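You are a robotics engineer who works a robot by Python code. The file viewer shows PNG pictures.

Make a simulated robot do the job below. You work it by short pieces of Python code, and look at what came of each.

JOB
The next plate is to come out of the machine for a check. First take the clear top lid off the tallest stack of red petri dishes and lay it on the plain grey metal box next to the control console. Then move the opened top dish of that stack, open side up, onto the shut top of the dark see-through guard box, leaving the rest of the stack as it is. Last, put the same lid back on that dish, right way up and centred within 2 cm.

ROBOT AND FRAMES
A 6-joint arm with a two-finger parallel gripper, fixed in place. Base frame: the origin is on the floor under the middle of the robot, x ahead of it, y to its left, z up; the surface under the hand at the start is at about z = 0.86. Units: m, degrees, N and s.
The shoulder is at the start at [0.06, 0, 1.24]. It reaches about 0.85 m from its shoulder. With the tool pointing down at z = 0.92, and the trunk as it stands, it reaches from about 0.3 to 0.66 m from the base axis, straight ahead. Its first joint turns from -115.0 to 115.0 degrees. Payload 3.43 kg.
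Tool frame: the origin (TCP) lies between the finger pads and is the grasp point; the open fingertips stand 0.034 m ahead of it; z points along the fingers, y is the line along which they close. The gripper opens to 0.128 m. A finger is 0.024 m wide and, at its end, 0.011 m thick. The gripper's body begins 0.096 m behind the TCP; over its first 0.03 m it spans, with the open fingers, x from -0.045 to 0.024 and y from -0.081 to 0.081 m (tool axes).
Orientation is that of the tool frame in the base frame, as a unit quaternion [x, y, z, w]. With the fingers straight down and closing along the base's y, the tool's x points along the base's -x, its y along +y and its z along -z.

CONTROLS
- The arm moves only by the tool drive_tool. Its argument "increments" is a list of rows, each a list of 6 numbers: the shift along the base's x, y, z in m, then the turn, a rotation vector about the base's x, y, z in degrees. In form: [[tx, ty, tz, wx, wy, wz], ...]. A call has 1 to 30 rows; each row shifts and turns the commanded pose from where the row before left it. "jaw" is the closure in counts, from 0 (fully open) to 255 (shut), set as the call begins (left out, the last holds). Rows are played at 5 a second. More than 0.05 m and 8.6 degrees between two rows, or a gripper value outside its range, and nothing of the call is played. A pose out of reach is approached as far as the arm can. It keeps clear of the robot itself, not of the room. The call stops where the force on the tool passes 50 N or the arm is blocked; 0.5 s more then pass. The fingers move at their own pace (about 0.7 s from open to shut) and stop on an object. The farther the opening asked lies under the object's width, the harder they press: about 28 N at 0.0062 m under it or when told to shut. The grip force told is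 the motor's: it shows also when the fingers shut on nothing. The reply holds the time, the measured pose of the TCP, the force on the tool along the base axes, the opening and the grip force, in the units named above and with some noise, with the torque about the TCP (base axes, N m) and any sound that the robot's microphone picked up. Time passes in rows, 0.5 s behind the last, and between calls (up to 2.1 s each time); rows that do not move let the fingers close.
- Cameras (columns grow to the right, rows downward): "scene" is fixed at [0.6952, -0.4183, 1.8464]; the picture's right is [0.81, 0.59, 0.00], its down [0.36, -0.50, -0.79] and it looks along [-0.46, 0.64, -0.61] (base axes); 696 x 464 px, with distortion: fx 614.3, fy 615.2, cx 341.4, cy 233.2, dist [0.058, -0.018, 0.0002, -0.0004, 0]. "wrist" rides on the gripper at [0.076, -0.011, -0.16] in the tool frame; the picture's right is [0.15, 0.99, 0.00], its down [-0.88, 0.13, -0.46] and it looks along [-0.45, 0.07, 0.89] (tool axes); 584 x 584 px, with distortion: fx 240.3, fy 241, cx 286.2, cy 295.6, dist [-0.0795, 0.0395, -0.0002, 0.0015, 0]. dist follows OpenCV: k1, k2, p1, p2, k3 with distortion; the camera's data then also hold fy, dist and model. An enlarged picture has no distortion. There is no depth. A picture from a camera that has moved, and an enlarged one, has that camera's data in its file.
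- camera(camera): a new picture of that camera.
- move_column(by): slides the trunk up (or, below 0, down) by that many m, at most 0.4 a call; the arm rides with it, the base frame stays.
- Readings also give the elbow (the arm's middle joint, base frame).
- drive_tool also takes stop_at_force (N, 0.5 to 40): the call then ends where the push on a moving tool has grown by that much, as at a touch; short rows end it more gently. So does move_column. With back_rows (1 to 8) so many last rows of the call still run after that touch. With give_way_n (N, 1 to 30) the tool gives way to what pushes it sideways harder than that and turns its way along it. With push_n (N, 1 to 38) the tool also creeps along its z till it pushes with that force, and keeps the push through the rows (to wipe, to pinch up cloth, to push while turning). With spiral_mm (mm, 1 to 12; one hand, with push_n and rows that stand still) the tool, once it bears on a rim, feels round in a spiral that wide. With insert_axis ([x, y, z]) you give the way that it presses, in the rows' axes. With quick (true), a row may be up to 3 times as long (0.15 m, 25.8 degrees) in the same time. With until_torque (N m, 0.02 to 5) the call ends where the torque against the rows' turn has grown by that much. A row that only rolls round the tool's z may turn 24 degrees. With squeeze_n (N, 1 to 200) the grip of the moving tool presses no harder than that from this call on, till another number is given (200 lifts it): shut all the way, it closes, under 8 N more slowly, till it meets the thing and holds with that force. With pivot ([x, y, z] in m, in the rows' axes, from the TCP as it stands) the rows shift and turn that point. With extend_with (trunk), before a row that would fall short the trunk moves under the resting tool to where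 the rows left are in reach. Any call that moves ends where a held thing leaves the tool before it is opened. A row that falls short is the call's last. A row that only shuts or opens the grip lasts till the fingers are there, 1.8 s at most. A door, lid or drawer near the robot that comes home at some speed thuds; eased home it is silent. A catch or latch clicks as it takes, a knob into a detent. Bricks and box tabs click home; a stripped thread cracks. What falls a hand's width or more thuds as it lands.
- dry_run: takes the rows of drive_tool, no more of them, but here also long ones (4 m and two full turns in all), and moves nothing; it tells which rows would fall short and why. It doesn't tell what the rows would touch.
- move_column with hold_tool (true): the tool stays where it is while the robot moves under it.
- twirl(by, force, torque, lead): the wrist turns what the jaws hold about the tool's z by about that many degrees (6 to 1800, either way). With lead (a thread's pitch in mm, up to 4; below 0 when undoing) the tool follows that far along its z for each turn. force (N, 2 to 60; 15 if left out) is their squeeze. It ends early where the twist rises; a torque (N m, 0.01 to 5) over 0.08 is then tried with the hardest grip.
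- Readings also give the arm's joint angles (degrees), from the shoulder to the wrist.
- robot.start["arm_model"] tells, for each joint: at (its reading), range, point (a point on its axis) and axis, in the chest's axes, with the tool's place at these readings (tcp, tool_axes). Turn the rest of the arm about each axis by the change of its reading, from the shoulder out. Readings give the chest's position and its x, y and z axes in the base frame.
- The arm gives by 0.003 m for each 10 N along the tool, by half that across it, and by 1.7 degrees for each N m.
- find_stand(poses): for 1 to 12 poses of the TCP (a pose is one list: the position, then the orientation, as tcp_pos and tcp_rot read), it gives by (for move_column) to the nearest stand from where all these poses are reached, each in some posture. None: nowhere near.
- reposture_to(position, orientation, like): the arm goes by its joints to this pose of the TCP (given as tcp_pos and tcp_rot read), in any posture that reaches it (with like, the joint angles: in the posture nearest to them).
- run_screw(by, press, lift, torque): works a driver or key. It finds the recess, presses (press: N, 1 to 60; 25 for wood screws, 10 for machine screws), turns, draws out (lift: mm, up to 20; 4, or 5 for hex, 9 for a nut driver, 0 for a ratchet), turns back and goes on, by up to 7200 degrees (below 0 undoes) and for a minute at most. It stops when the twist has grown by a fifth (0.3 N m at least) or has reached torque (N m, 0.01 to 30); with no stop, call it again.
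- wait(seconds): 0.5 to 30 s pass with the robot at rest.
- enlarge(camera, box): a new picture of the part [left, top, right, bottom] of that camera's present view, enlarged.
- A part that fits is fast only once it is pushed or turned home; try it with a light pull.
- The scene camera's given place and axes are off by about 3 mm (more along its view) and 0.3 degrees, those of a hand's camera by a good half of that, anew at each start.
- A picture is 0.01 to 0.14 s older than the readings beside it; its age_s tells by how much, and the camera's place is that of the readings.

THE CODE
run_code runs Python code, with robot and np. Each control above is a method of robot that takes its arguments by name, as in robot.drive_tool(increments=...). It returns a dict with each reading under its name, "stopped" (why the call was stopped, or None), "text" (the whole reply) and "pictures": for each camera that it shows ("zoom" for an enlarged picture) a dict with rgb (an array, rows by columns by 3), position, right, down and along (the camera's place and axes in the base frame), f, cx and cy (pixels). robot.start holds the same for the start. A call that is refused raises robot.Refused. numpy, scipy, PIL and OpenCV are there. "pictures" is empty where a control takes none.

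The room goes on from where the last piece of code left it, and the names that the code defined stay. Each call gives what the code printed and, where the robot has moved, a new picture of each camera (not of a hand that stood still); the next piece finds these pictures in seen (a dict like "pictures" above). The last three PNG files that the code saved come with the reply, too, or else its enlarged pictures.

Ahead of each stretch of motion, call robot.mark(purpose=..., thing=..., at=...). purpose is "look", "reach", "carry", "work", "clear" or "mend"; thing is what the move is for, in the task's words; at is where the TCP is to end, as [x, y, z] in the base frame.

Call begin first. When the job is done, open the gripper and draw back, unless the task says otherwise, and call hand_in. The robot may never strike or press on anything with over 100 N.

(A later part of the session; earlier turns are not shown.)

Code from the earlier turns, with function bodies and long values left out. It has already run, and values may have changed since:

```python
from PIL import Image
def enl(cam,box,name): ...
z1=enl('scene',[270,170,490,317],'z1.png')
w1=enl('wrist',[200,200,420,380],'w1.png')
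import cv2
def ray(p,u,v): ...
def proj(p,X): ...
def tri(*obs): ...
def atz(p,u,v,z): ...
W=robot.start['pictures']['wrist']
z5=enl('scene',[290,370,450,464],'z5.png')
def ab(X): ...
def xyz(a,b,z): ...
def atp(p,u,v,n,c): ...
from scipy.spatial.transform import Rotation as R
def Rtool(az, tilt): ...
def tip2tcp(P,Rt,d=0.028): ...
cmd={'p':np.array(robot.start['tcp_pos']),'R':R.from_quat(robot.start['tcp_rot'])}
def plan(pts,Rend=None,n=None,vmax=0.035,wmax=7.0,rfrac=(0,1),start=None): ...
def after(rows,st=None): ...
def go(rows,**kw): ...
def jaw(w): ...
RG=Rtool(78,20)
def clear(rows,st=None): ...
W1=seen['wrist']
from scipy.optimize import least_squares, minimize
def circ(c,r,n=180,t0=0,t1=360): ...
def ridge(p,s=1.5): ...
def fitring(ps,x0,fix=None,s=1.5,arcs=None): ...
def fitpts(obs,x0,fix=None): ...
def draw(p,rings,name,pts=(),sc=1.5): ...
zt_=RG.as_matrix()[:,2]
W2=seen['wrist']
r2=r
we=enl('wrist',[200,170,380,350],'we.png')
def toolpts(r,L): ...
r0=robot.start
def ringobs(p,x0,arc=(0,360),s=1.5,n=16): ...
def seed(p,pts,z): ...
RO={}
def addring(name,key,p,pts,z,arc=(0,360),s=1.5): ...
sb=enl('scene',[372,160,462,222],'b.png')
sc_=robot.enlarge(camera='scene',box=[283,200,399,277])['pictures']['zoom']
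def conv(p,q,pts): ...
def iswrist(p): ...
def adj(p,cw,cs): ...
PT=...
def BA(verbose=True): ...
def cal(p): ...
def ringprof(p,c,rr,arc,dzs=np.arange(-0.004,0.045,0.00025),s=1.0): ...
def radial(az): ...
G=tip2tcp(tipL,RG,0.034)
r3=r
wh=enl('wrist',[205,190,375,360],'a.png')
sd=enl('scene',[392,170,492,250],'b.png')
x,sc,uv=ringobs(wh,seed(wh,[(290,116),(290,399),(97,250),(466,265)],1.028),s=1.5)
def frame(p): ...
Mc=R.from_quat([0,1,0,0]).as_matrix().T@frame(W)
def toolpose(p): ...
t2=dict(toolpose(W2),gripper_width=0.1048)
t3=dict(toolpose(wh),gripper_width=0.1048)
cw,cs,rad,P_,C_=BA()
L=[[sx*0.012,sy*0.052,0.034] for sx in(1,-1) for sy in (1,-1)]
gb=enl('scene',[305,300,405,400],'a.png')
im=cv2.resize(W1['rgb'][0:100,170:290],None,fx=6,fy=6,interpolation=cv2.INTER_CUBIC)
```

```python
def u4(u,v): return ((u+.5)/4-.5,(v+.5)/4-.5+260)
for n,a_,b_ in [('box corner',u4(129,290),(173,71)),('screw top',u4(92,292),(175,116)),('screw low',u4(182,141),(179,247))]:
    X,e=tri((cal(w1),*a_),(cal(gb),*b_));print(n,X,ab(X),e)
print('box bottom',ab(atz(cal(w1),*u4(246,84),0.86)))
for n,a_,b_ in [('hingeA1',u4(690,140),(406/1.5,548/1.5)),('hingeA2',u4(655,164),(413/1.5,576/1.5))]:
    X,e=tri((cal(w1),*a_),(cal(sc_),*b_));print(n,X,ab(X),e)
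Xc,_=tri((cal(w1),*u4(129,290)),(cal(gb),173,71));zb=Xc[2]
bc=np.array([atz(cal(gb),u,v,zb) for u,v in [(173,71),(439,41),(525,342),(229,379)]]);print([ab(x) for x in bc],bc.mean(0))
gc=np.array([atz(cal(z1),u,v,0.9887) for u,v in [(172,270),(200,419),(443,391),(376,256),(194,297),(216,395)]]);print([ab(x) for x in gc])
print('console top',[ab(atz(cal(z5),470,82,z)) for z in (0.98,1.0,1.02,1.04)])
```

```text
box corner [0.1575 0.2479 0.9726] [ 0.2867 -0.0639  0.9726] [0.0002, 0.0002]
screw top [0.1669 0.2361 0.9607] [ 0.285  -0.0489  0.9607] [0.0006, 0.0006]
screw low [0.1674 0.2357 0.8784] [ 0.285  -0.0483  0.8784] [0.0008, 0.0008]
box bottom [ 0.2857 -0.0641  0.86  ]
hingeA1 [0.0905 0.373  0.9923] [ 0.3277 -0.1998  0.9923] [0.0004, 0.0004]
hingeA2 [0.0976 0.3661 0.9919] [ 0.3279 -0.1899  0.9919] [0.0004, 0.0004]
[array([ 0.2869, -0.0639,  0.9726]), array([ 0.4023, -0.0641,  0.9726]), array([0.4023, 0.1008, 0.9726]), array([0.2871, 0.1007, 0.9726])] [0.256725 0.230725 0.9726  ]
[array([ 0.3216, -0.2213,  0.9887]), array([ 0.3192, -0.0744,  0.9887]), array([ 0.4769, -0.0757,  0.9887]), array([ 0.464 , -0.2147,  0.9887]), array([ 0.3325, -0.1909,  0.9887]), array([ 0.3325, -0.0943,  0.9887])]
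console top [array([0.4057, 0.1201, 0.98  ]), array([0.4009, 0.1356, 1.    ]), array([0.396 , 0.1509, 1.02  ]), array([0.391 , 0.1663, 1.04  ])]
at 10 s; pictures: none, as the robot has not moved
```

```python
boxc=np.array([0.2567,0.2307,0.9726])
RB=Rtool(52,20)
# lid centre (top ring) sits 0.005 behind the tip centre, lid rim 0.0045 under it
tipB=boxc+0.005*radial(52)+[0,0,0.0046]
GB=tip2tcp(tipB,RB,0.034);print(GB)
up=plan([G+[0,0,0.03]],n=5)
e=after(up)
rowsC=plan([G+[0,0,0.068]-0.03*radial(78),G+[0,0,0.08]-0.13*radial(78),[0.225,0.33,1.10],GB+[0,0,0.05],GB+[0,0,0.018]],RB,start=e,rfrac=(0.3,0.9))
print(len(rowsC),robot.dry_run(increments=np.r_[up,rowsC,[[0,0,-0.02,0,0,0]]].tolist())['text'])
print(clear(rowsC,e))
robot.mark(purpose='carry',thing='clear top lid to the grey metal box',at=GB.round(4).tolist())
r=go(up)
wj=enl('wrist',[205,170,375,340],'a.png')
sf=enl('scene',[392,170,492,250],'b.png')
```

```text
[0.25261897 0.22547653 1.00914955]
21 would fall short: row 22, 23, 25, 27 (row 22: joint 3 at its end (1 is at the shoulder); short by 0.021 m and 2.0 degrees; the last pose is in reach with the trunk moved by -0.45 m; with extend_with the robot looks for a place from which the rows are in reach)
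[0.017, 0.014, 0.014, 0.014, 0.018, 0.031, 0.047, 0.066, 0.088, 0.114, 0.143, 0.172, 0.2, 0.228, 0.26, 0.287, 0.304, 0.31, 0.31, 0.31, 0.31]
time: 11.3
tcp_pos: [0.2129, 0.6221, 1.0856]
tcp_rot: [-0.62, 0.765, 0.108, 0.136]
ft_force: [-0.1, 0.2, -0.4]
torque: [0.02, 0.0, 0.03]
gripper_width: 0.0914
finger_force: 7.9
joint angles: [-76.1, 52.8, 0.0, 57.0, 0.6, 50.2, -2.1]
elbow: [0.1218, 0.252, 1.3923]
joints allow a turn about the tool's z of: [170.0, -170.0]
trunk travel left (down, up): [-0.92, 0.07]
chest position: [0.0013, -0.0006, 1.2388]
chest axes: [[1.0, 0.0, 0.0], [0.0, 1.0, 0.0], [0.0, 0.0, 1.0]]
cmd [0.2129 0.6222 1.086 ] err mm [-0.  -0.1 -0.4] rot err [-0.04 -0.19  0.01]
a.png (584, 584, 3) {'position': array([0.1979, 0.4973, 1.2094]), 'right': array([-0.996 ,  0.0718, -0.0526]), 'down': array([0.0109, 0.6849, 0.7285]), 'along': array([ 0.0884,  0.7251, -0.683 ]), 'f': 803.9, 'cx': 279.5, 'cy': 432.2, 'age_s': 0.121}
b.png (460, 696, 3) {'position': array([ 0.6952, -0.4183,  1.8464]), 'right': array([0.8108, 0.5853, 0.    ]), 'down': array([ 0.3576, -0.4954, -0.7916]), 'along': array([-0.4634,  0.6418, -0.611 ]), 'f': 3536.8, 'cx': -229.7, 'cy': 363.0, 'age_s': 0.104}
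at 11 s; pictures: scene, wrist, a.png, b.png
```

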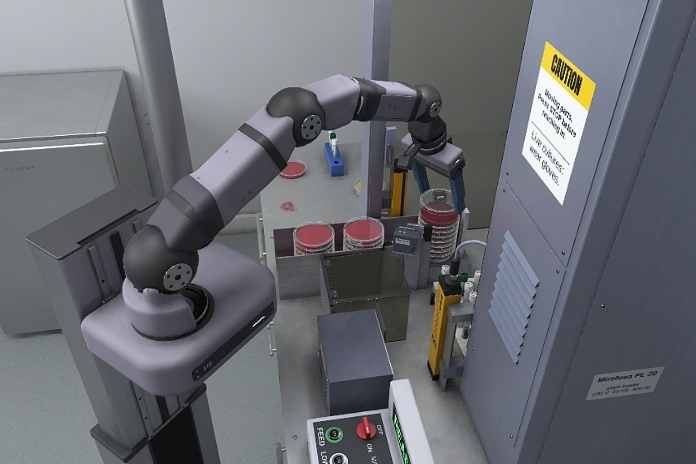

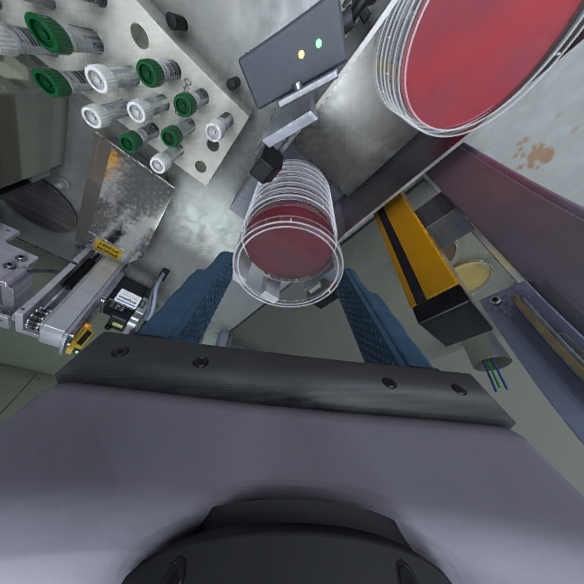

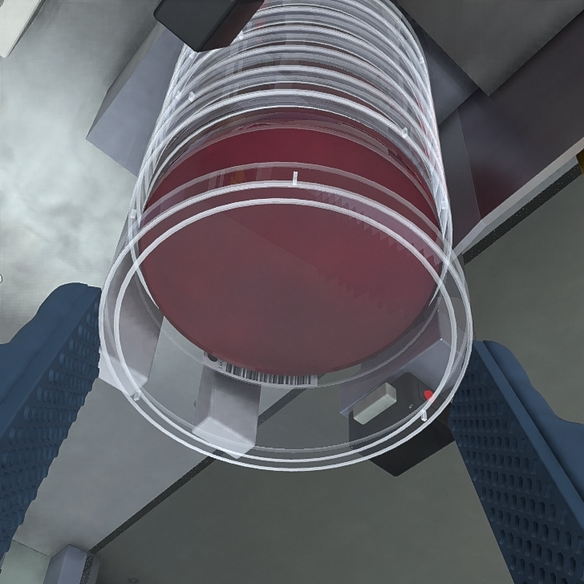

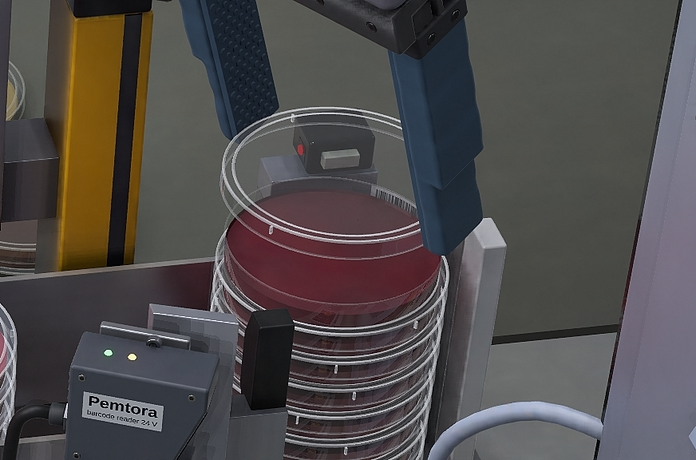

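```python
am=robot.start['arm_model'];chest=np.array([0.0013,-0.0005,1.2388]);JI=[0,1,3,4,5,6]
def FK(q):
    p=np.array(am['tcp']);Rm=np.array(am['tool_axes']).T
    for k in range(5,-1,-1):
        j=JI[k];ax=np.array(am['axis'][j]);ax=ax/np.linalg.norm(ax);Q=R.from_rotvec(ax*np.radians(q[k]-am['at'][j])).as_matrix();o=np.array(am['point'][j])
        p=o+Q@(p-o);Rm=Q@Rm
    return p+chest,R.from_matrix(Rm)
def IK(st,q0):
    def f(q):
        p,Rm=FK(q);return np.r_[(p-st['p'])*5,(Rm*st['R'].inv()).as_rotvec()]
    return least_squares(f,q0).x
def qs(rows,q0,st=None):
    out=[];q=np.array(q0,float)
    for i in range(1,len(rows)+1):
        q=IK(after(rows[:i],st),q);out.append(q)
    return np.array(out)
def curq(r): return [r['joint angles'][j] for j in JI]
print(FK(curq(r))[0],r['tcp_pos'])
for az in (100,108,115):
    RB=Rtool(az,20);tipB=boxc+0.005*radial(az)+[0,0,0.0046];GB=tip2tcp(tipB,RB,0.034)
    rowsC=plan([G+[0,0,0.068]-0.03*radial(78),G+[0,0,0.08]-0.13*radial(78),[0.228,0.34,1.105],GB+[-0.003,0.012,0.05],GB+[0,0,0.018]],RB,rfrac=(0.3,0.85))
    rr_=np.r_[rowsC,[[0,0,-0.022,0,0,0]]]
    print(az,len(rowsC),robot.dry_run(increments=rr_.tolist())['text'])
    Q=qs(rr_,curq(r));print(Q[-8:].round(0),np.abs(np.diff(Q,axis=0)).max(0).round(0))
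```

```text
[0.21321991 0.62177154 1.0849393 ] [0.2129, 0.6221, 1.0856]
100 20 every row is in reach
[[ -48.    4.  135.   30.   31.  -73.]
 [ -43.    4.  137.   33.   31.  -83.]
 [ -39.    4.  140.   36.   31.  -91.]
 [ -36.    6.  141.   38.   30.  -97.]
 [ -35.    8.  142.   42.   28. -102.]
 [ -34.   10.  143.   46.   26. -107.]
 [ -34.   12.  143.   49.   25. -111.]
 [ -34.   16.  144.   58.   22. -122.]] [ 5.  6.  9. 10.  3. 12.]
108 20 every row is in reach
[[ -47.    6.  133.   31.   34.  -81.]
 [ -42.    6.  135.   33.   35.  -92.]
 [ -38.    6.  137.   35.   34.  -99.]
 [ -35.    7.  139.   37.   33. -104.]
 [ -34.    9.  140.   39.   31. -108.]
 [ -33.   12.  141.   42.   29. -113.]
 [ -33.   13.  141.   45.   28. -116.]
 [ -33.   18.  141.   52.   25. -124.]] [ 5.  6.  9.  7.  3. 13.]
115 20 every row is in reach
[[ -46.    7.  131.   31.   37.  -88.]
 [ -41.    7.  133.   32.   38.  -98.]
 [ -37.    8.  135.   33.   37. -105.]
 [ -35.    9.  137.   35.   36. -109.]
 [ -33.   11.  138.   37.   34. -113.]
 [ -33.   13.  138.   39.   32. -117.]
 [ -32.   15.  139.   41.   31. -119.]
 [ -32.   19.  139.   47.   28. -126.]] [ 5.  6.  9.  6.  3. 14.]
at 11 s; pictures: scene, wrist
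```

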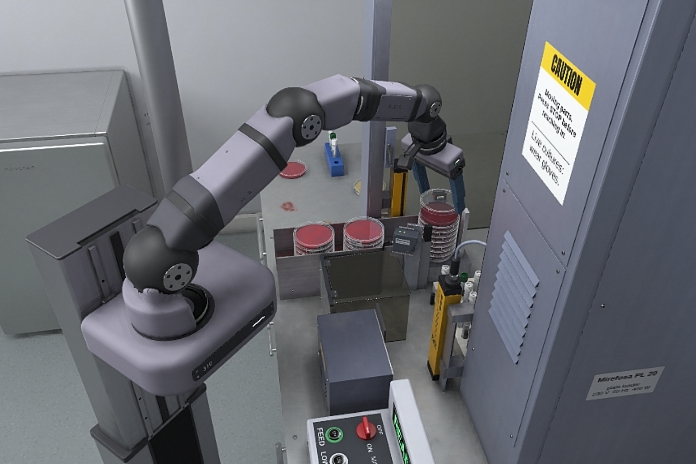

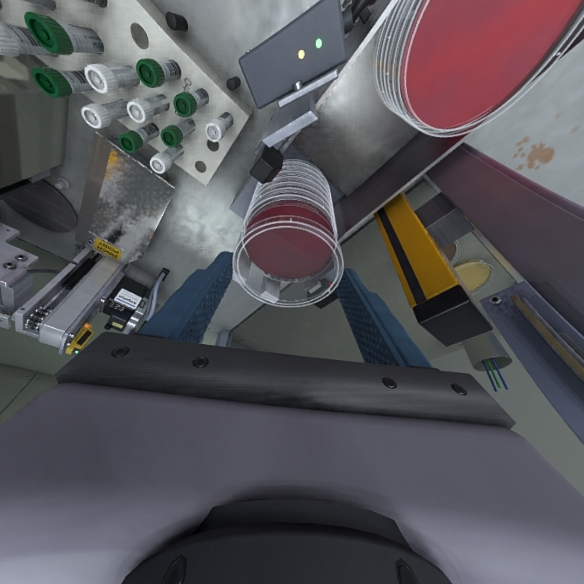

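```python
az=108
RB=Rtool(az,20);tipB=boxc+0.005*radial(az)+[0,0,0.0046];GB=tip2tcp(tipB,RB,0.034)
rowsC=plan([G+[0,0,0.068]-0.03*radial(78),G+[0,0,0.08]-0.13*radial(78),[0.228,0.34,1.105],GB+[-0.003,0.012,0.05],GB+[0,0,0.014]],RB,rfrac=(0.3,0.85),vmax=0.032)
print(len(rowsC),robot.dry_run(increments=rowsC.tolist())['text'],clear(rowsC)[:8])
robot.mark(purpose='carry',thing='clear top lid to the grey metal box',at=GB.round(4).tolist())
r=go(rowsC)
wk=enl('wrist',[170,150,410,390],'a.png')
sg=enl('scene',[300,285,410,395],'b.png')
```

```text
22 every row is in reach [0.016, 0.014, 0.013, 0.015, 0.016, 0.027, 0.041, 0.058]
time: 16.1
tcp_pos: [0.2582, 0.2245, 1.0231]
tcp_rot: [0.796, -0.58, -0.14, -0.101]
ft_force: [-0.4, 0.4, -0.4]
torque: [0.0, -0.02, 0.0]
gripper_width: 0.0914
finger_force: 7.8
joint angles: [-32.4, 14.2, 0.0, 140.8, 45.9, 27.4, -117.0]
elbow: [0.1519, 0.0593, 1.5189]
joints allow a turn about the tool's z of: [290.0, -50.0]
trunk travel left (down, up): [-0.92, 0.07]
chest position: [0.0013, -0.0004, 1.2388]
chest axes: [[1.0, 0.0, 0.0], [0.0, 1.0, -0.0001], [0.0, 0.0001, 1.0]]
cmd [0.2587 0.2244 1.0231] err mm [-0.5  0.1 -0. ] rot err [-0.14  0.05 -0.14]
a.png (584, 584, 3) {'position': array([0.3095, 0.1086, 1.147 ]), 'right': array([-0.8999, -0.4333, -0.0486]), 'down': array([-0.3285,  0.6004,  0.7291]), 'along': array([-0.2867,  0.6722, -0.6826]), 'f': 564.3, 'cx': 283.6, 'cy': 355.0, 'age_s': 0.135}
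b.png (460, 696, 3) {'position': array([ 0.6952, -0.4183,  1.8464]), 'right': array([0.8108, 0.5853, 0.    ]), 'down': array([ 0.3576, -0.4954, -0.7916]), 'along': array([-0.4634,  0.6418, -0.611 ]), 'f': 2585.3, 'cx': 290.7, 'cy': -217.6, 'age_s': 0.119}
at 16 s; pictures: scene, wrist, a.png, b.png
```

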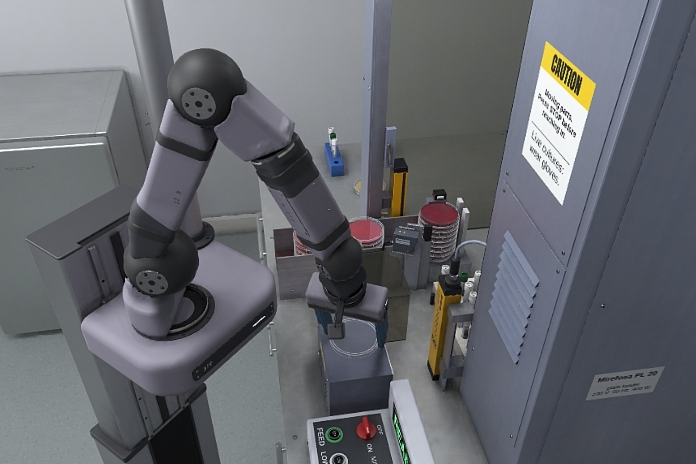

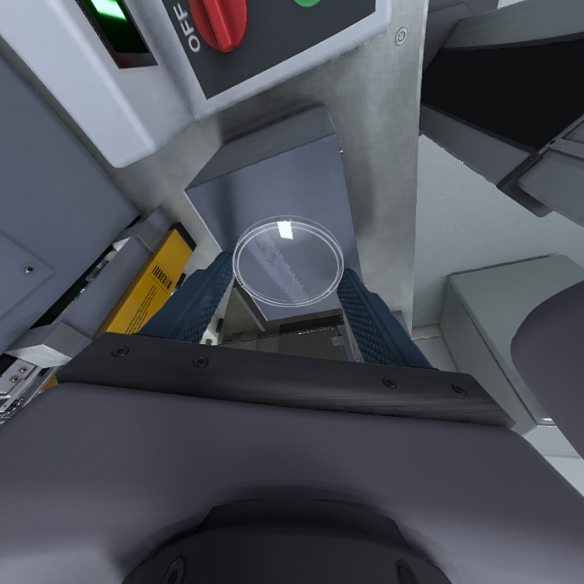

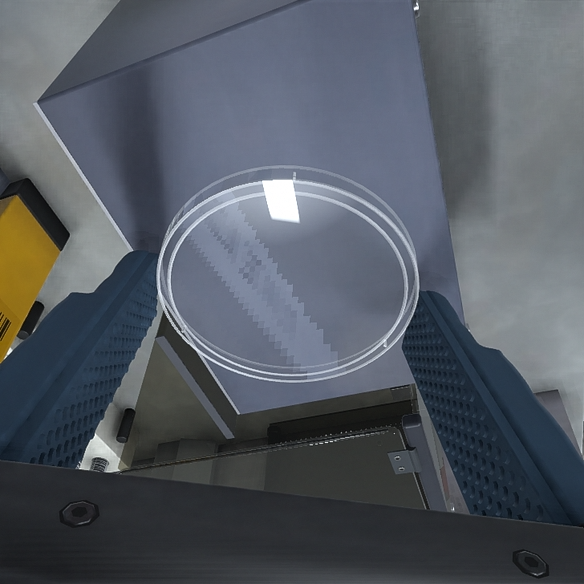

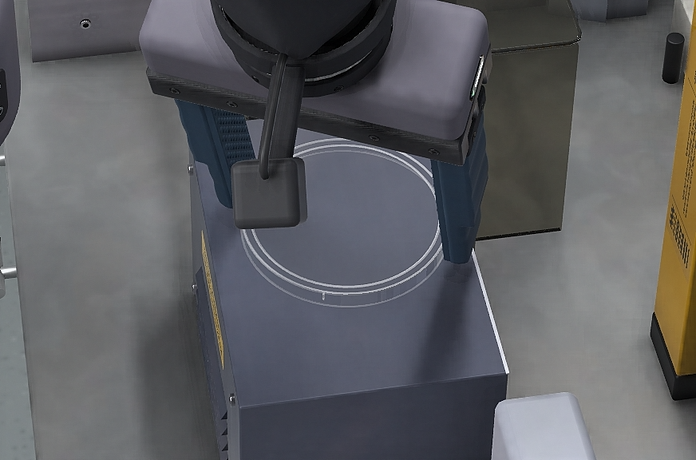

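```python
print(tri((cal(wk),36,103),(cal(gb),525,342)),tri((cal(wk),238,414),(cal(gb),439,41)))
rows=[[0,0,-d,0,0,0] for d in (0.003,0.004,0.003,0.0015,0.001,0.001,0.001,0.0008,0.0008,0.0008)]
r=go(rows,stop_at_force=2.0)
wl=enl('wrist',[205,190,375,360],'a.png')
sh=enl('scene',[310,305,400,380],'b.png')
```

```text
(array([0.3557, 0.2133, 0.9723]), [0.0001, 0.0001]) (array([0.2404, 0.3274, 0.9757]), [0.0004, 0.0004])
time: 18.1
tcp_pos: [0.2593, 0.2242, 1.0107]
tcp_rot: [0.796, -0.58, -0.14, -0.102]
ft_force: [-0.5, 0.9, -0.3]
torque: [0.0, -0.06, 0.01]
gripper_width: 0.0914
finger_force: 8.5
joint angles: [-32.4, 16.7, 0.0, 141.0, 49.8, 25.6, -121.4]
elbow: [0.158, 0.0646, 1.5133]
joints allow a turn about the tool's z of: [290.0, -50.0]
trunk travel left (down, up): [-0.92, 0.07]
chest position: [0.0013, -0.0005, 1.2388]
chest axes: [[1.0, 0.0, 0.0], [0.0, 1.0, 0.0], [0.0, 0.0, 1.0]]
stopped in row 7: the force on the tool changed by as much as was asked; the commanded pose now lies on the row's line, as far along as the tool got
cmd [0.2587 0.2244 1.0062] err mm [ 0.6 -0.2  4.5] rot err [-0.05 -0.01 -0.16]
STOPPED stopped in row 7: the force on the tool changed by as much as was asked; the commanded pose now lies on the row's line, as far along as the tool got
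a.png (584, 584, 3) {'position': array([0.3088, 0.1095, 1.1336]), 'right': array([-0.8998, -0.4333, -0.0503]), 'down': array([-0.3298,  0.6003,  0.7286]), 'along': array([-0.2855,  0.6722, -0.6831]), 'f': 807.6, 'cx': 279.4, 'cy': 363.2, 'age_s': 0.121}
b.png (460, 696, 3) {'position': array([ 0.6952, -0.4183,  1.8464]), 'right': array([0.8108, 0.5853, 0.    ]), 'down': array([ 0.3576, -0.4954, -0.7916]), 'along': array([-0.4634,  0.6418, -0.611 ]), 'f': 3793.8, 'cx': 263.9, 'cy': -442.4, 'age_s': 0.104}
at 18 s; pictures: scene, wrist, a.png, b.png
```

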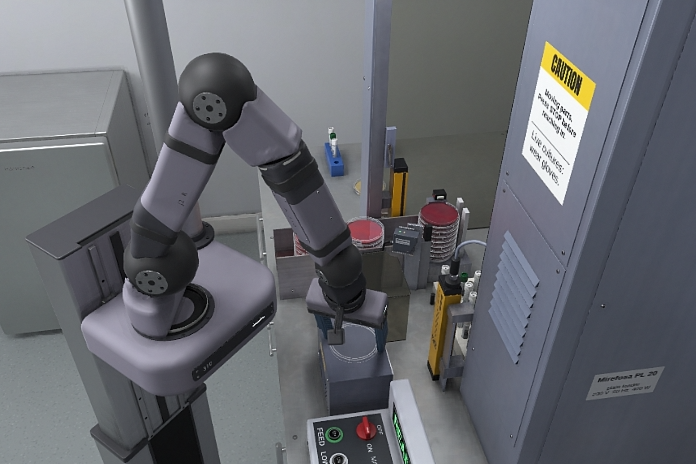

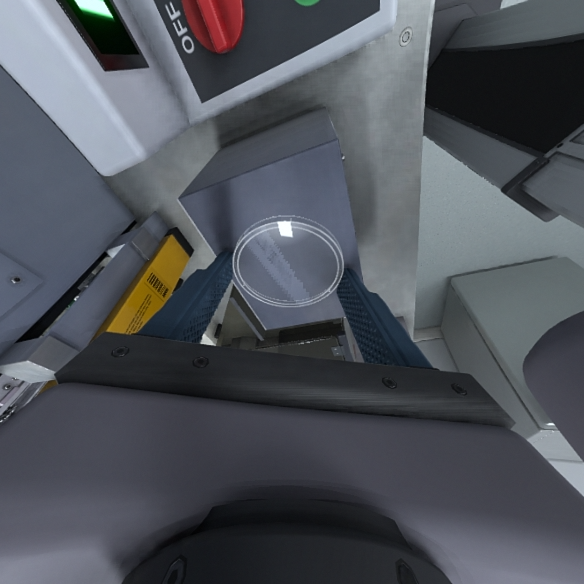

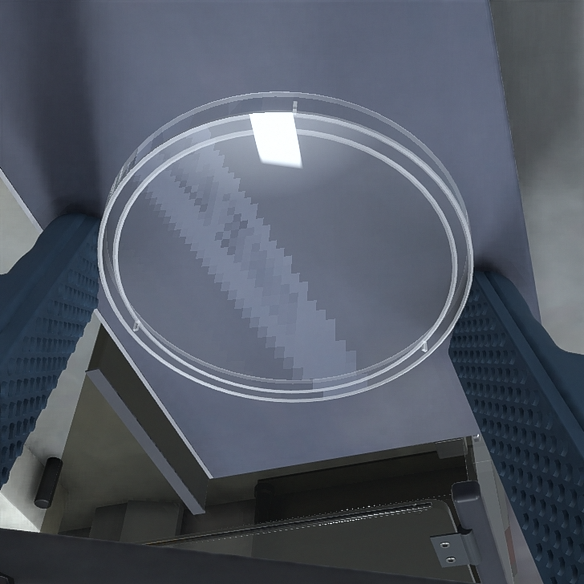

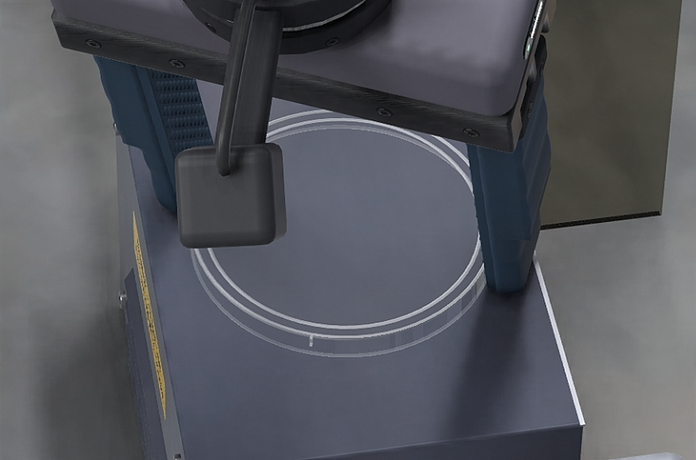

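```python
cmd['p']=np.array([0.2587,0.2244,1.0100]);cmd['R']=RB
robot.mark(purpose='clear',thing='clear top lid on the grey metal box',at=(cmd['p']+[0,0,0.05]).round(4).tolist())
r=go([[0]*6],jaw=jaw(0.105))
lid_rel=robot.enlarge(camera='wrist',box=[205,190,375,360])['pictures']['zoom']
dishc=np.array([0.2150,0.6285,1.0265])
tipD=np.array([dishc[0],dishc[1],1.0208])+0.005*radial(78)
GD=tip2tcp(tipD,RG,0.034);preD=GD-0.04*zt_
p0=cmd['p'].copy()
rowsD=plan([p0+[0,0.003,0.045],[0.228,0.34,1.105],G+[0,0,0.08]-0.13*radial(78),GD-0.07*zt_-0.015*radial(78),preD],RG,rfrac=(0.12,0.65),vmax=0.036)
d=robot.dry_run(increments=rowsD.tolist())['text'];print(len(rowsD),d,clear(rowsD)[-9:])
print(np.array([after(rowsD[:i])['p'] for i in range(1,len(rowsD)+1)]).round(3)[[0,1,2,3,4,-7,-6,-5,-4,-3,-2,-1]])
if d.startswith('every') and min(clear(rowsD))>0.01:
    robot.mark(purpose='reach',thing='opened top dish of the tallest stack',at=GD.round(4).tolist())
    r=go(rowsD)
    wm=enl('wrist',[228,200,348,320],'a.png')
    si=enl('scene',[392,170,492,250],'b.png')
    sj=enl('scene',[310,305,400,380],'c.png')
```

```text
time: 18.6
tcp_pos: [0.2592, 0.2242, 1.0107]
tcp_rot: [0.796, -0.58, -0.14, -0.102]
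ft_force: [-0.1, -1.3, 0.9]
mean force: [-0.1, 0.05, -0.25]
torque: [0.01, -0.01, 0.01]
gripper_width: 0.1046
finger_force: 0.0
joint angles: [-32.4, 16.7, 0.0, 141.0, 49.8, 25.6, -121.4]
elbow: [0.158, 0.0646, 1.5133]
joints allow a turn about the tool's z of: [290.0, -50.0]
trunk travel left (down, up): [-0.92, 0.07]
chest position: [0.0013, -0.0005, 1.2388]
chest axes: [[1.0, 0.0, 0.0], [0.0, 1.0, 0.0], [0.0, 0.0, 1.0]]
cmd [0.2587 0.2244 1.01  ] err mm [ 0.5 -0.2  0.7] rot err [-0.05 -0.01 -0.16]
20 every row is in reach [0.089, 0.065, 0.046, 0.032, 0.02, 0.014, 0.017, 0.014, 0.014]
[[0.259 0.225 1.019]
 [0.259 0.225 1.033]
 [0.259 0.227 1.049]
 [0.258 0.23  1.062]
 [0.255 0.244 1.074]
 [0.188 0.518 1.135]
 [0.195 0.546 1.13 ]
 [0.201 0.568 1.124]
 [0.206 0.585 1.118]
 [0.208 0.596 1.108]
 [0.21  0.604 1.098]
 [0.211 0.609 1.09 ]]
time: 23.1
tcp_pos: [0.2097, 0.6083, 1.09]
tcp_rot: [-0.62, 0.765, 0.11, 0.136]
ft_force: [0.2, 0.8, -1.3]
torque: [0.0, -0.01, 0.01]
gripper_width: 0.1046
finger_force: 0.2
joint angles: [-75.8, 48.8, 0.0, 63.4, 1.0, 47.7, -2.7]
elbow: [0.1171, 0.2368, 1.4086]
joints allow a turn about the tool's z of: [170.0, -170.0]
trunk travel left (down, up): [-0.92, 0.07]
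chest position: [0.0013, -0.0005, 1.2388]
chest axes: [[1.0, 0.0, 0.0], [0.0, 1.0, 0.0], [0.0, 0.0, 1.0]]
cmd [0.2108 0.6086 1.0903] err mm [-1.1 -0.3 -0.3] rot err [ 0.14 -0.05  0.04]
a.png (584, 584, 3) {'position': array([0.1952, 0.4849, 1.2136]), 'right': array([-0.9962,  0.0707, -0.0509]), 'down': array([0.0112, 0.6829, 0.7303]), 'along': array([ 0.0864,  0.727 , -0.6811]), 'f': 1150.8, 'cx': 283.8, 'cy': 465.3, 'age_s': 0.124}
b.png (460, 696, 3) {'position': array([ 0.6952, -0.4183,  1.8464]), 'right': array([0.8108, 0.5853, 0.    ]), 'down': array([ 0.3576, -0.4954, -0.7916]), 'along': array([-0.4634,  0.6418, -0.611 ]), 'f': 3536.8, 'cx': -229.7, 'cy': 363.0, 'age_s': 0.108}
c.png (460, 696, 3) {'position': array([ 0.6952, -0.4183,  1.8464]), 'right': array([0.8108, 0.5853, 0.    ]), 'down': array([ 0.3576, -0.4954, -0.7916]), 'along': array([-0.4634,  0.6418, -0.611 ]), 'f': 3793.8, 'cx': 263.9, 'cy': -442.4, 'age_s': 0.108}
at 23 s; pictures: scene, wrist, a.png, b.png, c.png
```

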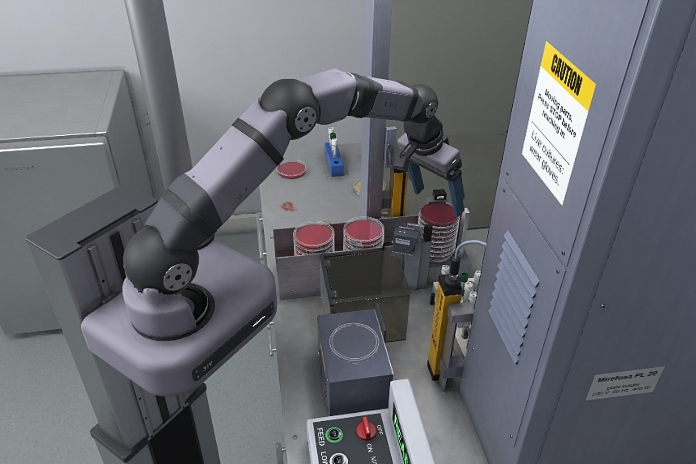

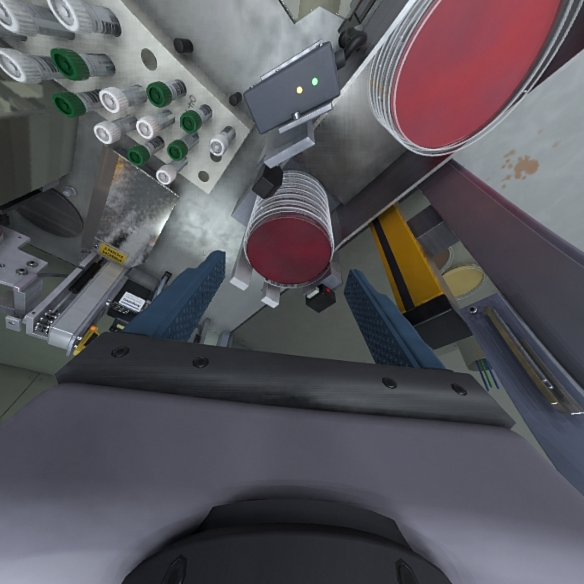

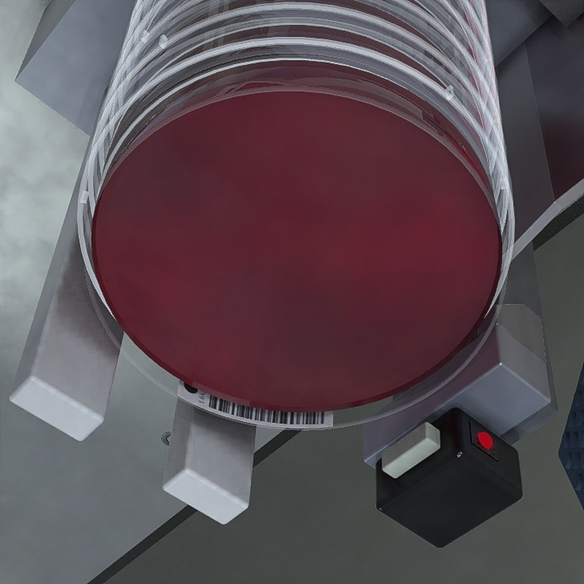

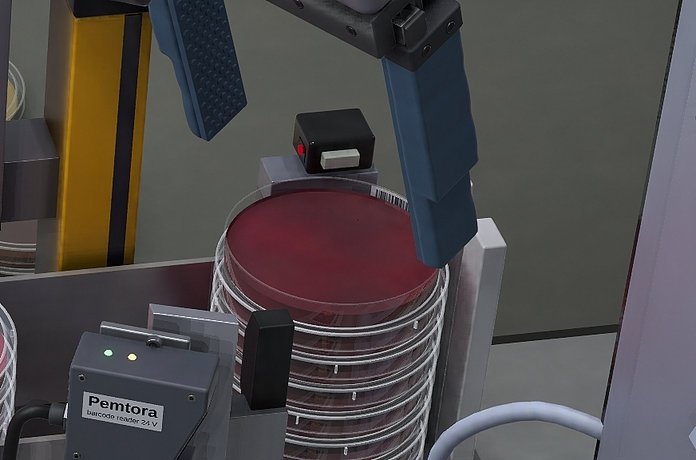

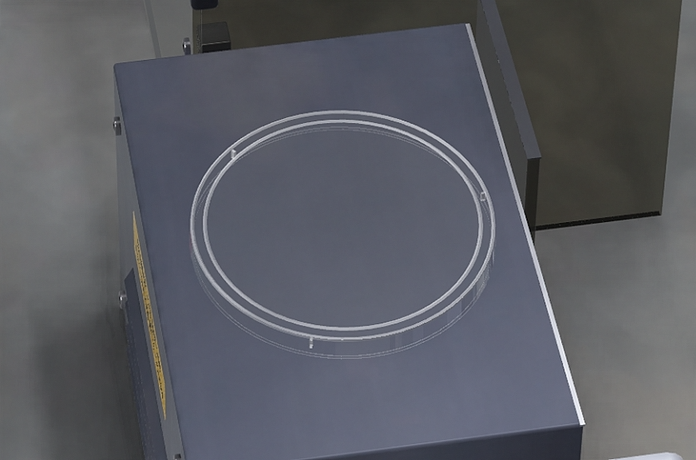

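```python
xd=seed(cal(wm),[(290,90),(290,428),(82,270),(502,265)],1.0268);print(xd)
xd,s=fitring([cal(wm)],xd,fix=[2],s=1.0);print('dish wrist',xd,s)
xs,s=fitring([cal(si)],seed(cal(si),[(224,238),(335,176),(333,304),(300,180)],1.0268),fix=[2],s=1.0);print('dish scene',xs,s)
x2l,s=fitring([cal(wm)],[xd[0],xd[1],1.0144,0.0454],fix=[2,3],s=1.5,arcs=[(170,350)]);print('lid2',x2l,s)
xl,s=fitring([cal(sj)],seed(cal(sj),[(192,222),(494,228),(343,112),(343,338)],0.9815),fix=[2],s=1.2);print('lid on box scene',xl,s)
xl2,s=fitring([cal(lid_rel)],seed(cal(lid_rel),[(290,116),(290,399),(100,250),(471,265)],0.9815),fix=[2],s=1.5);print('lid on box wrist',xl2,s)
draw(cal(wm),[xd,x2l],'a.png');draw(cal(si),[xs,x2l],'b.png')
```

```text
[0.21451624 0.62899084 1.0268     0.04250355]
dish wrist [0.2136 0.6288 1.0268 0.0423] 14.9
dish scene [0.2149 0.6281 1.0268 0.0426] 12.5
lid2 [0.2142 0.6292 1.0144 0.0454] 34.7
lid on box scene [0.2589 0.2293 0.9815 0.0455] 37.6
lid on box wrist [0.2583 0.2309 0.9815 0.0455] 36.0
at 23 s; pictures: a.png, b.png
```

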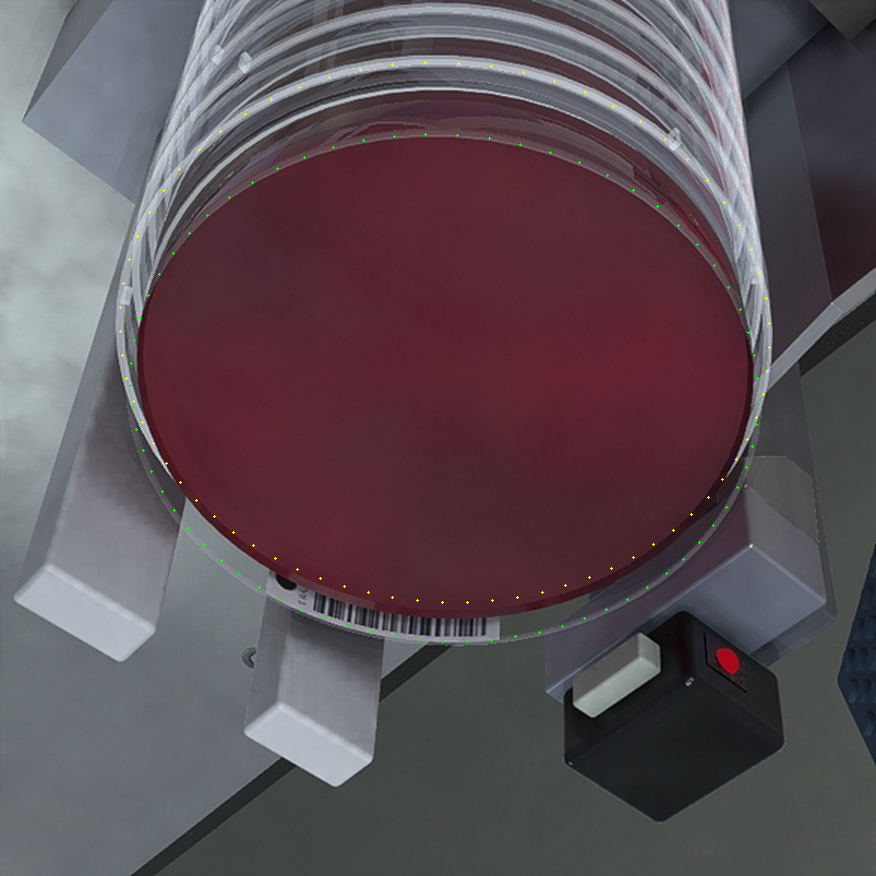

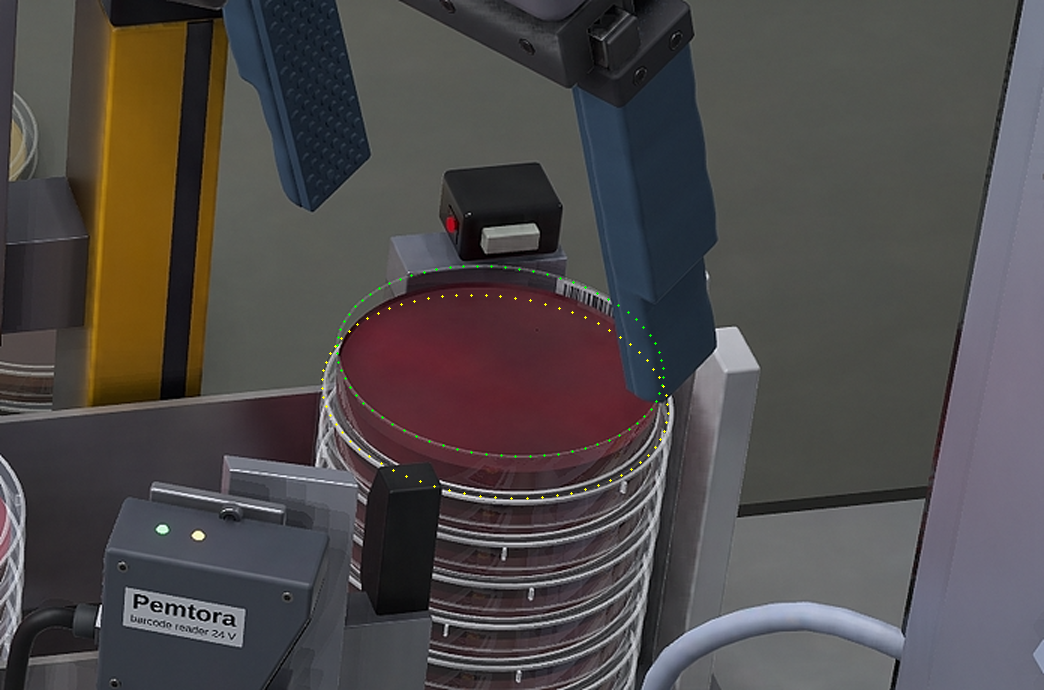

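```python
tipD=np.array([0.2144,0.6286,1.0213])+0.005*radial(78)
GD=tip2tcp(tipD,RG,0.034)
rows=plan([GD],vmax=0.012)
robot.mark(purpose='reach',thing='opened top dish of the tallest stack',at=GD.round(4).tolist())
r=go(rows,stop_at_force=4)
wn=enl('wrist',[205,190,375,360],'a.png')
sk=enl('scene',[392,170,492,250],'b.png')
t=toolpose(wn);print(toolpts(t,[[0.012,0.043,0.034],[0.012,-0.043,0.034]]).round(4))
xd,s=fitring([cal(wn)],[0.2143,0.6286,1.0268,0.0425],fix=[2],s=1.0);print('dish wrist',xd,s,R.from_quat(t['tcp_rot']).inv().apply(xd[:3]-t['tcp_pos']).round(4))
```

```text
time: 25.2
tcp_pos: [0.2121, 0.6218, 1.0555]
tcp_rot: [-0.62, 0.765, 0.11, 0.136]
ft_force: [0.6, 0.3, 0.2]
torque: [-0.03, 0.0, -0.01]
gripper_width: 0.1046
finger_force: 0.1
joint angles: [-76.0, 54.9, 0.0, 59.2, 0.9, 45.8, -2.6]
elbow: [0.1251, 0.2535, 1.3822]
joints allow a turn about the tool's z of: [170.0, -170.0]
trunk travel left (down, up): [-0.92, 0.07]
chest position: [0.0013, -0.0004, 1.2388]
chest axes: [[1.0, 0.0, 0.0], [0.0, 1.0, -0.0001], [0.0, 0.0001, 1.0]]
cmd [0.213  0.6221 1.0532] err mm [-0.9 -0.3  2.3] rot err [ 0.14 -0.05  0.04]
a.png (584, 584, 3) {'position': array([0.198 , 0.4965, 1.1782]), 'right': array([-0.9962,  0.0697, -0.0518]), 'down': array([0.0097, 0.6825, 0.7309]), 'along': array([ 0.0863,  0.7276, -0.6805]), 'f': 807.6, 'cx': 279.4, 'cy': 363.2, 'age_s': 0.116}
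b.png (460, 696, 3) {'position': array([ 0.6952, -0.4183,  1.8464]), 'right': array([0.8108, 0.5853, 0.    ]), 'down': array([ 0.3576, -0.4954, -0.7916]), 'along': array([-0.4634,  0.6418, -0.611 ]), 'f': 3536.8, 'cx': -229.7, 'cy': 363.0, 'age_s': 0.133}
[[0.1716 0.6319 1.0181]
 [0.2557 0.6141 1.0182]]
dish wrist [0.2146 0.6273 1.0268 0.0425] 15.4 [ 0.0049 -0.0001  0.0274]
at 25 s; pictures: scene, wrist, a.png, b.png
```

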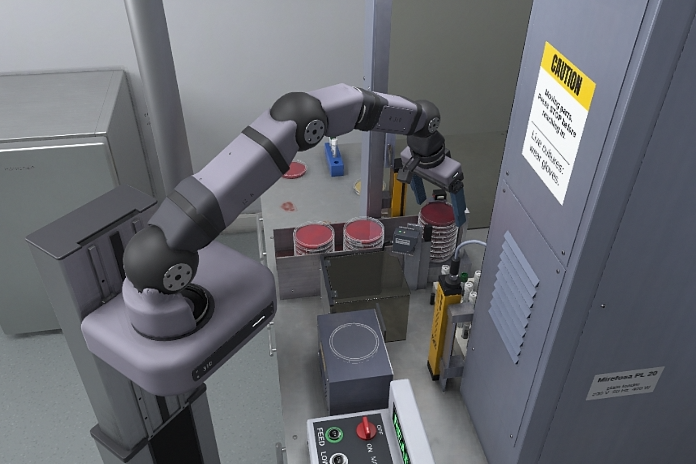

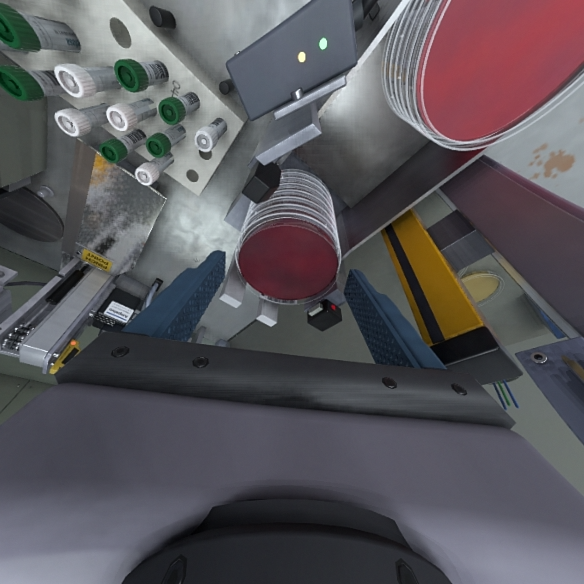

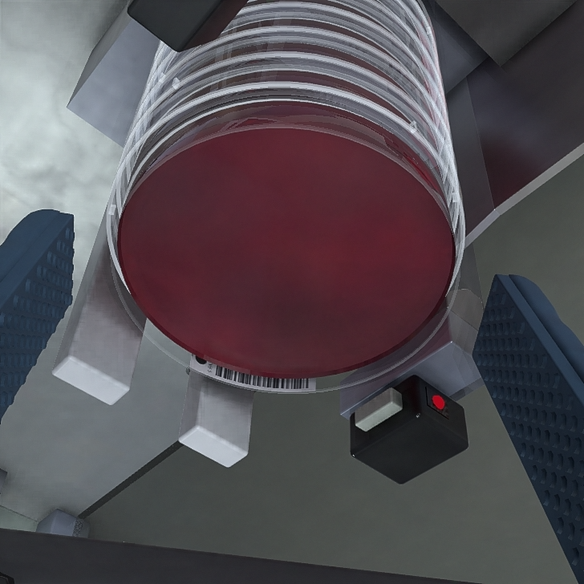

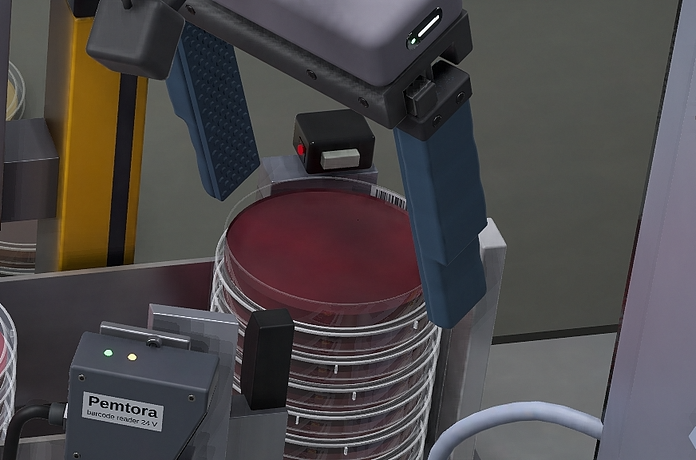

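```python
r=go([[0]*6],jaw=255,squeeze_n=10)
if 0.082<r['gripper_width']<0.0885:
    gcen=xyz(0.402,-0.146,0.9892)
    GT=GD+(gcen-np.array([0.2144,0.6286,1.0140]));print(GT)
    robot.mark(purpose='carry',thing='opened top dish to the top of the guard box',at=GT.round(4).tolist())
    r=go(plan([GD+[0,0,0.028]],n=6))
wo=enl('wrist',[205,170,375,340],'a.png')
sl=enl('scene',[392,170,492,250],'b.png')
```

```text
time: 27.0
tcp_pos: [0.212, 0.6216, 1.0552]
tcp_rot: [-0.62, 0.765, 0.11, 0.136]
ft_force: [-0.1, -0.2, 0.0]
mean force: [-0.03, -0.02, 0.11]
torque: [0.02, 0.04, 0.02]
gripper_width: 0.0854
finger_force: 8.4
joint angles: [-76.0, 54.9, 0.0, 59.3, 0.9, 45.8, -2.6]
elbow: [0.1251, 0.2535, 1.3822]
joints allow a turn about the tool's z of: [170.0, -170.0]
trunk travel left (down, up): [-0.92, 0.07]
chest position: [0.0013, -0.0005, 1.2388]
chest axes: [[1.0, 0.0, 0.0], [0.0, 1.0, 0.0], [0.0, 0.0, 1.0]]
cmd [0.213  0.6221 1.0532] err mm [-1.  -0.5  2. ] rot err [ 0.14 -0.05  0.04]
[0.17964115 0.38101068 1.02844955]
time: 28.6
tcp_pos: [0.2124, 0.6217, 1.0826]
tcp_rot: [-0.62, 0.765, 0.11, 0.136]
ft_force: [0.1, 0.5, -0.9]
torque: [-0.02, 0.0, 0.01]
gripper_width: 0.0854
finger_force: 0.1
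joint angles: [-75.9, 52.9, 0.0, 57.5, 0.9, 49.5, -2.6]
elbow: [0.1226, 0.2493, 1.3897]
joints allow a turn about the tool's z of: [170.0, -170.0]
trunk travel left (down, up): [-0.92, 0.07]
chest position: [0.0013, -0.0007, 1.2388]
chest axes: [[1.0, 0.0, 0.0], [0.0, 1.0, 0.0002], [0.0, -0.0002, 1.0]]
cmd [0.213  0.6221 1.0812] err mm [-0.6 -0.4  1.4] rot err [ 0.14 -0.05  0.04]
a.png (584, 584, 3) {'position': array([0.1985, 0.497 , 1.2062]), 'right': array([-0.9962,  0.0705, -0.0509]), 'down': array([0.0111, 0.6828, 0.7305]), 'along': array([ 0.0863,  0.7272, -0.681 ]), 'f': 803.9, 'cx': 279.5, 'cy': 432.2, 'age_s': 0.132}
b.png (460, 696, 3) {'position': array([ 0.6952, -0.4183,  1.8464]), 'right': array([0.8108, 0.5853, 0.    ]), 'down': array([ 0.3576, -0.4954, -0.7916]), 'along': array([-0.4634,  0.6418, -0.611 ]), 'f': 3536.8, 'cx': -229.7, 'cy': 363.0, 'age_s': 0.104}
at 29 s; pictures: scene, wrist, a.png, b.png
```

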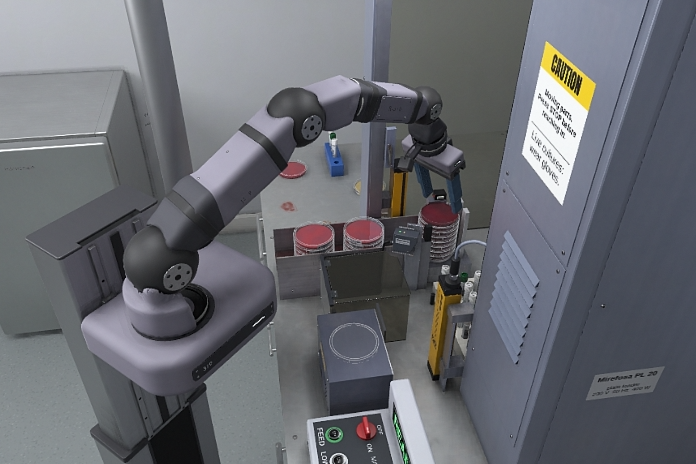

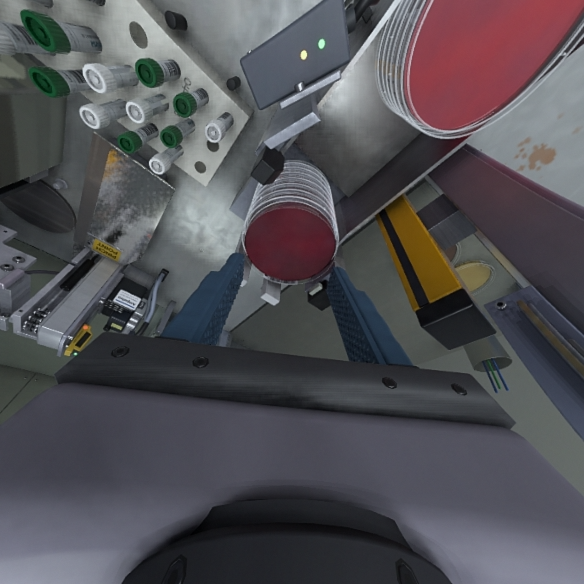

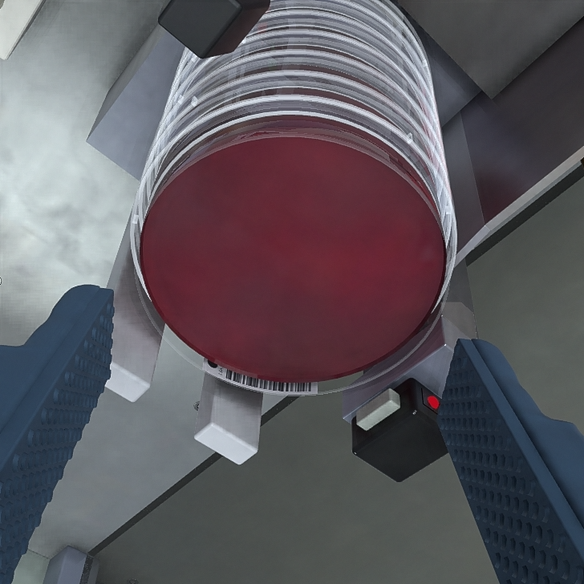

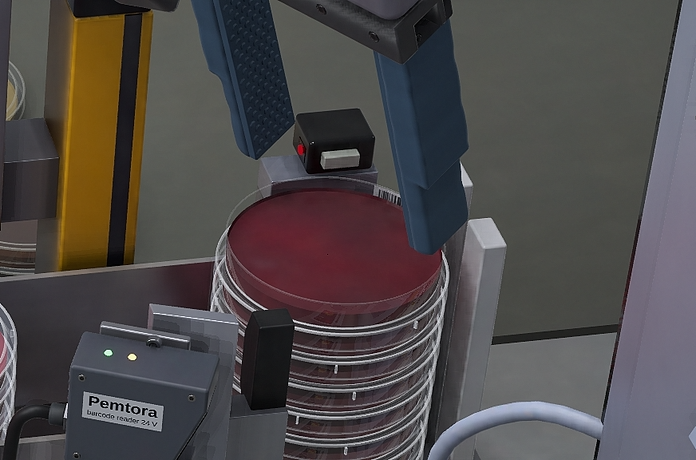

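```python
q=robot.wait(seconds=0.5);print(q['text'])
xd,s=fitring([cal(wo)],[0.2146,0.6286,1.0268,0.0425],fix=[2],s=1.0);print('dish wrist',xd,s)
xs2,s=fitring([cal(sl)],xs,fix=[2],s=1.0);print('dish scene',xs2,s,'before',xs)
for p in (si,sl):
    print(fitring([cal(p)],[0.2148,0.6285,1.0144,0.0454],fix=[2,3],s=1.2,arcs=[(230,350)]))
ims=[cv2.resize(p['rgb'][140:400,190:500],None,fx=2,fy=2,interpolation=cv2.INTER_CUBIC) for p in (si,sl)]
Image.fromarray(np.hstack(ims)).save('a.png')
wp=enl('wrist',[235,190,345,300],'b.png')
```

```text
time: 31.9
tcp_pos: [0.2123, 0.6219, 1.0824]
tcp_rot: [-0.62, 0.765, 0.11, 0.136]
ft_force: [-0.1, -0.4, -0.5]
mean force: [-0.09, -0.01, -0.02]
torque: [0.0, 0.0, 0.01]
gripper_width: 0.034
finger_force: 0.0
joint angles: [-75.9, 52.9, 0.0, 57.5, 0.9, 49.5, -2.6]
elbow: [0.1226, 0.2493, 1.3897]
trunk travel left (down, up): [-0.92, 0.07]
chest position: [0.0013, -0.0005, 1.2388]
chest axes: [[1.0, 0.0, 0.0], [0.0, 1.0, 0.0], [0.0, 0.0, 1.0]]
dish wrist [0.2146 0.6283 1.0268 0.0425] 16.9
dish scene [0.2154 0.6287 1.0268 0.0427] 12.9 before [0.2149 0.6281 1.0268 0.0426]
(array([0.2154, 0.6285, 1.0144, 0.0454]), np.float64(31.4))
(array([0.2154, 0.6285, 1.0144, 0.0454]), np.float64(31.3))
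b.png (584, 584, 3) {'position': array([0.1984, 0.497 , 1.2063]), 'right': array([-0.9962,  0.0704, -0.0507]), 'down': array([0.0111, 0.6828, 0.7306]), 'along': array([ 0.086 ,  0.7272, -0.681 ]), 'f': 1254.0, 'cx': 272.2, 'cy': 560.1, 'age_s': 0.123}
at 33 s; pictures: scene, wrist, a.png, b.png
```

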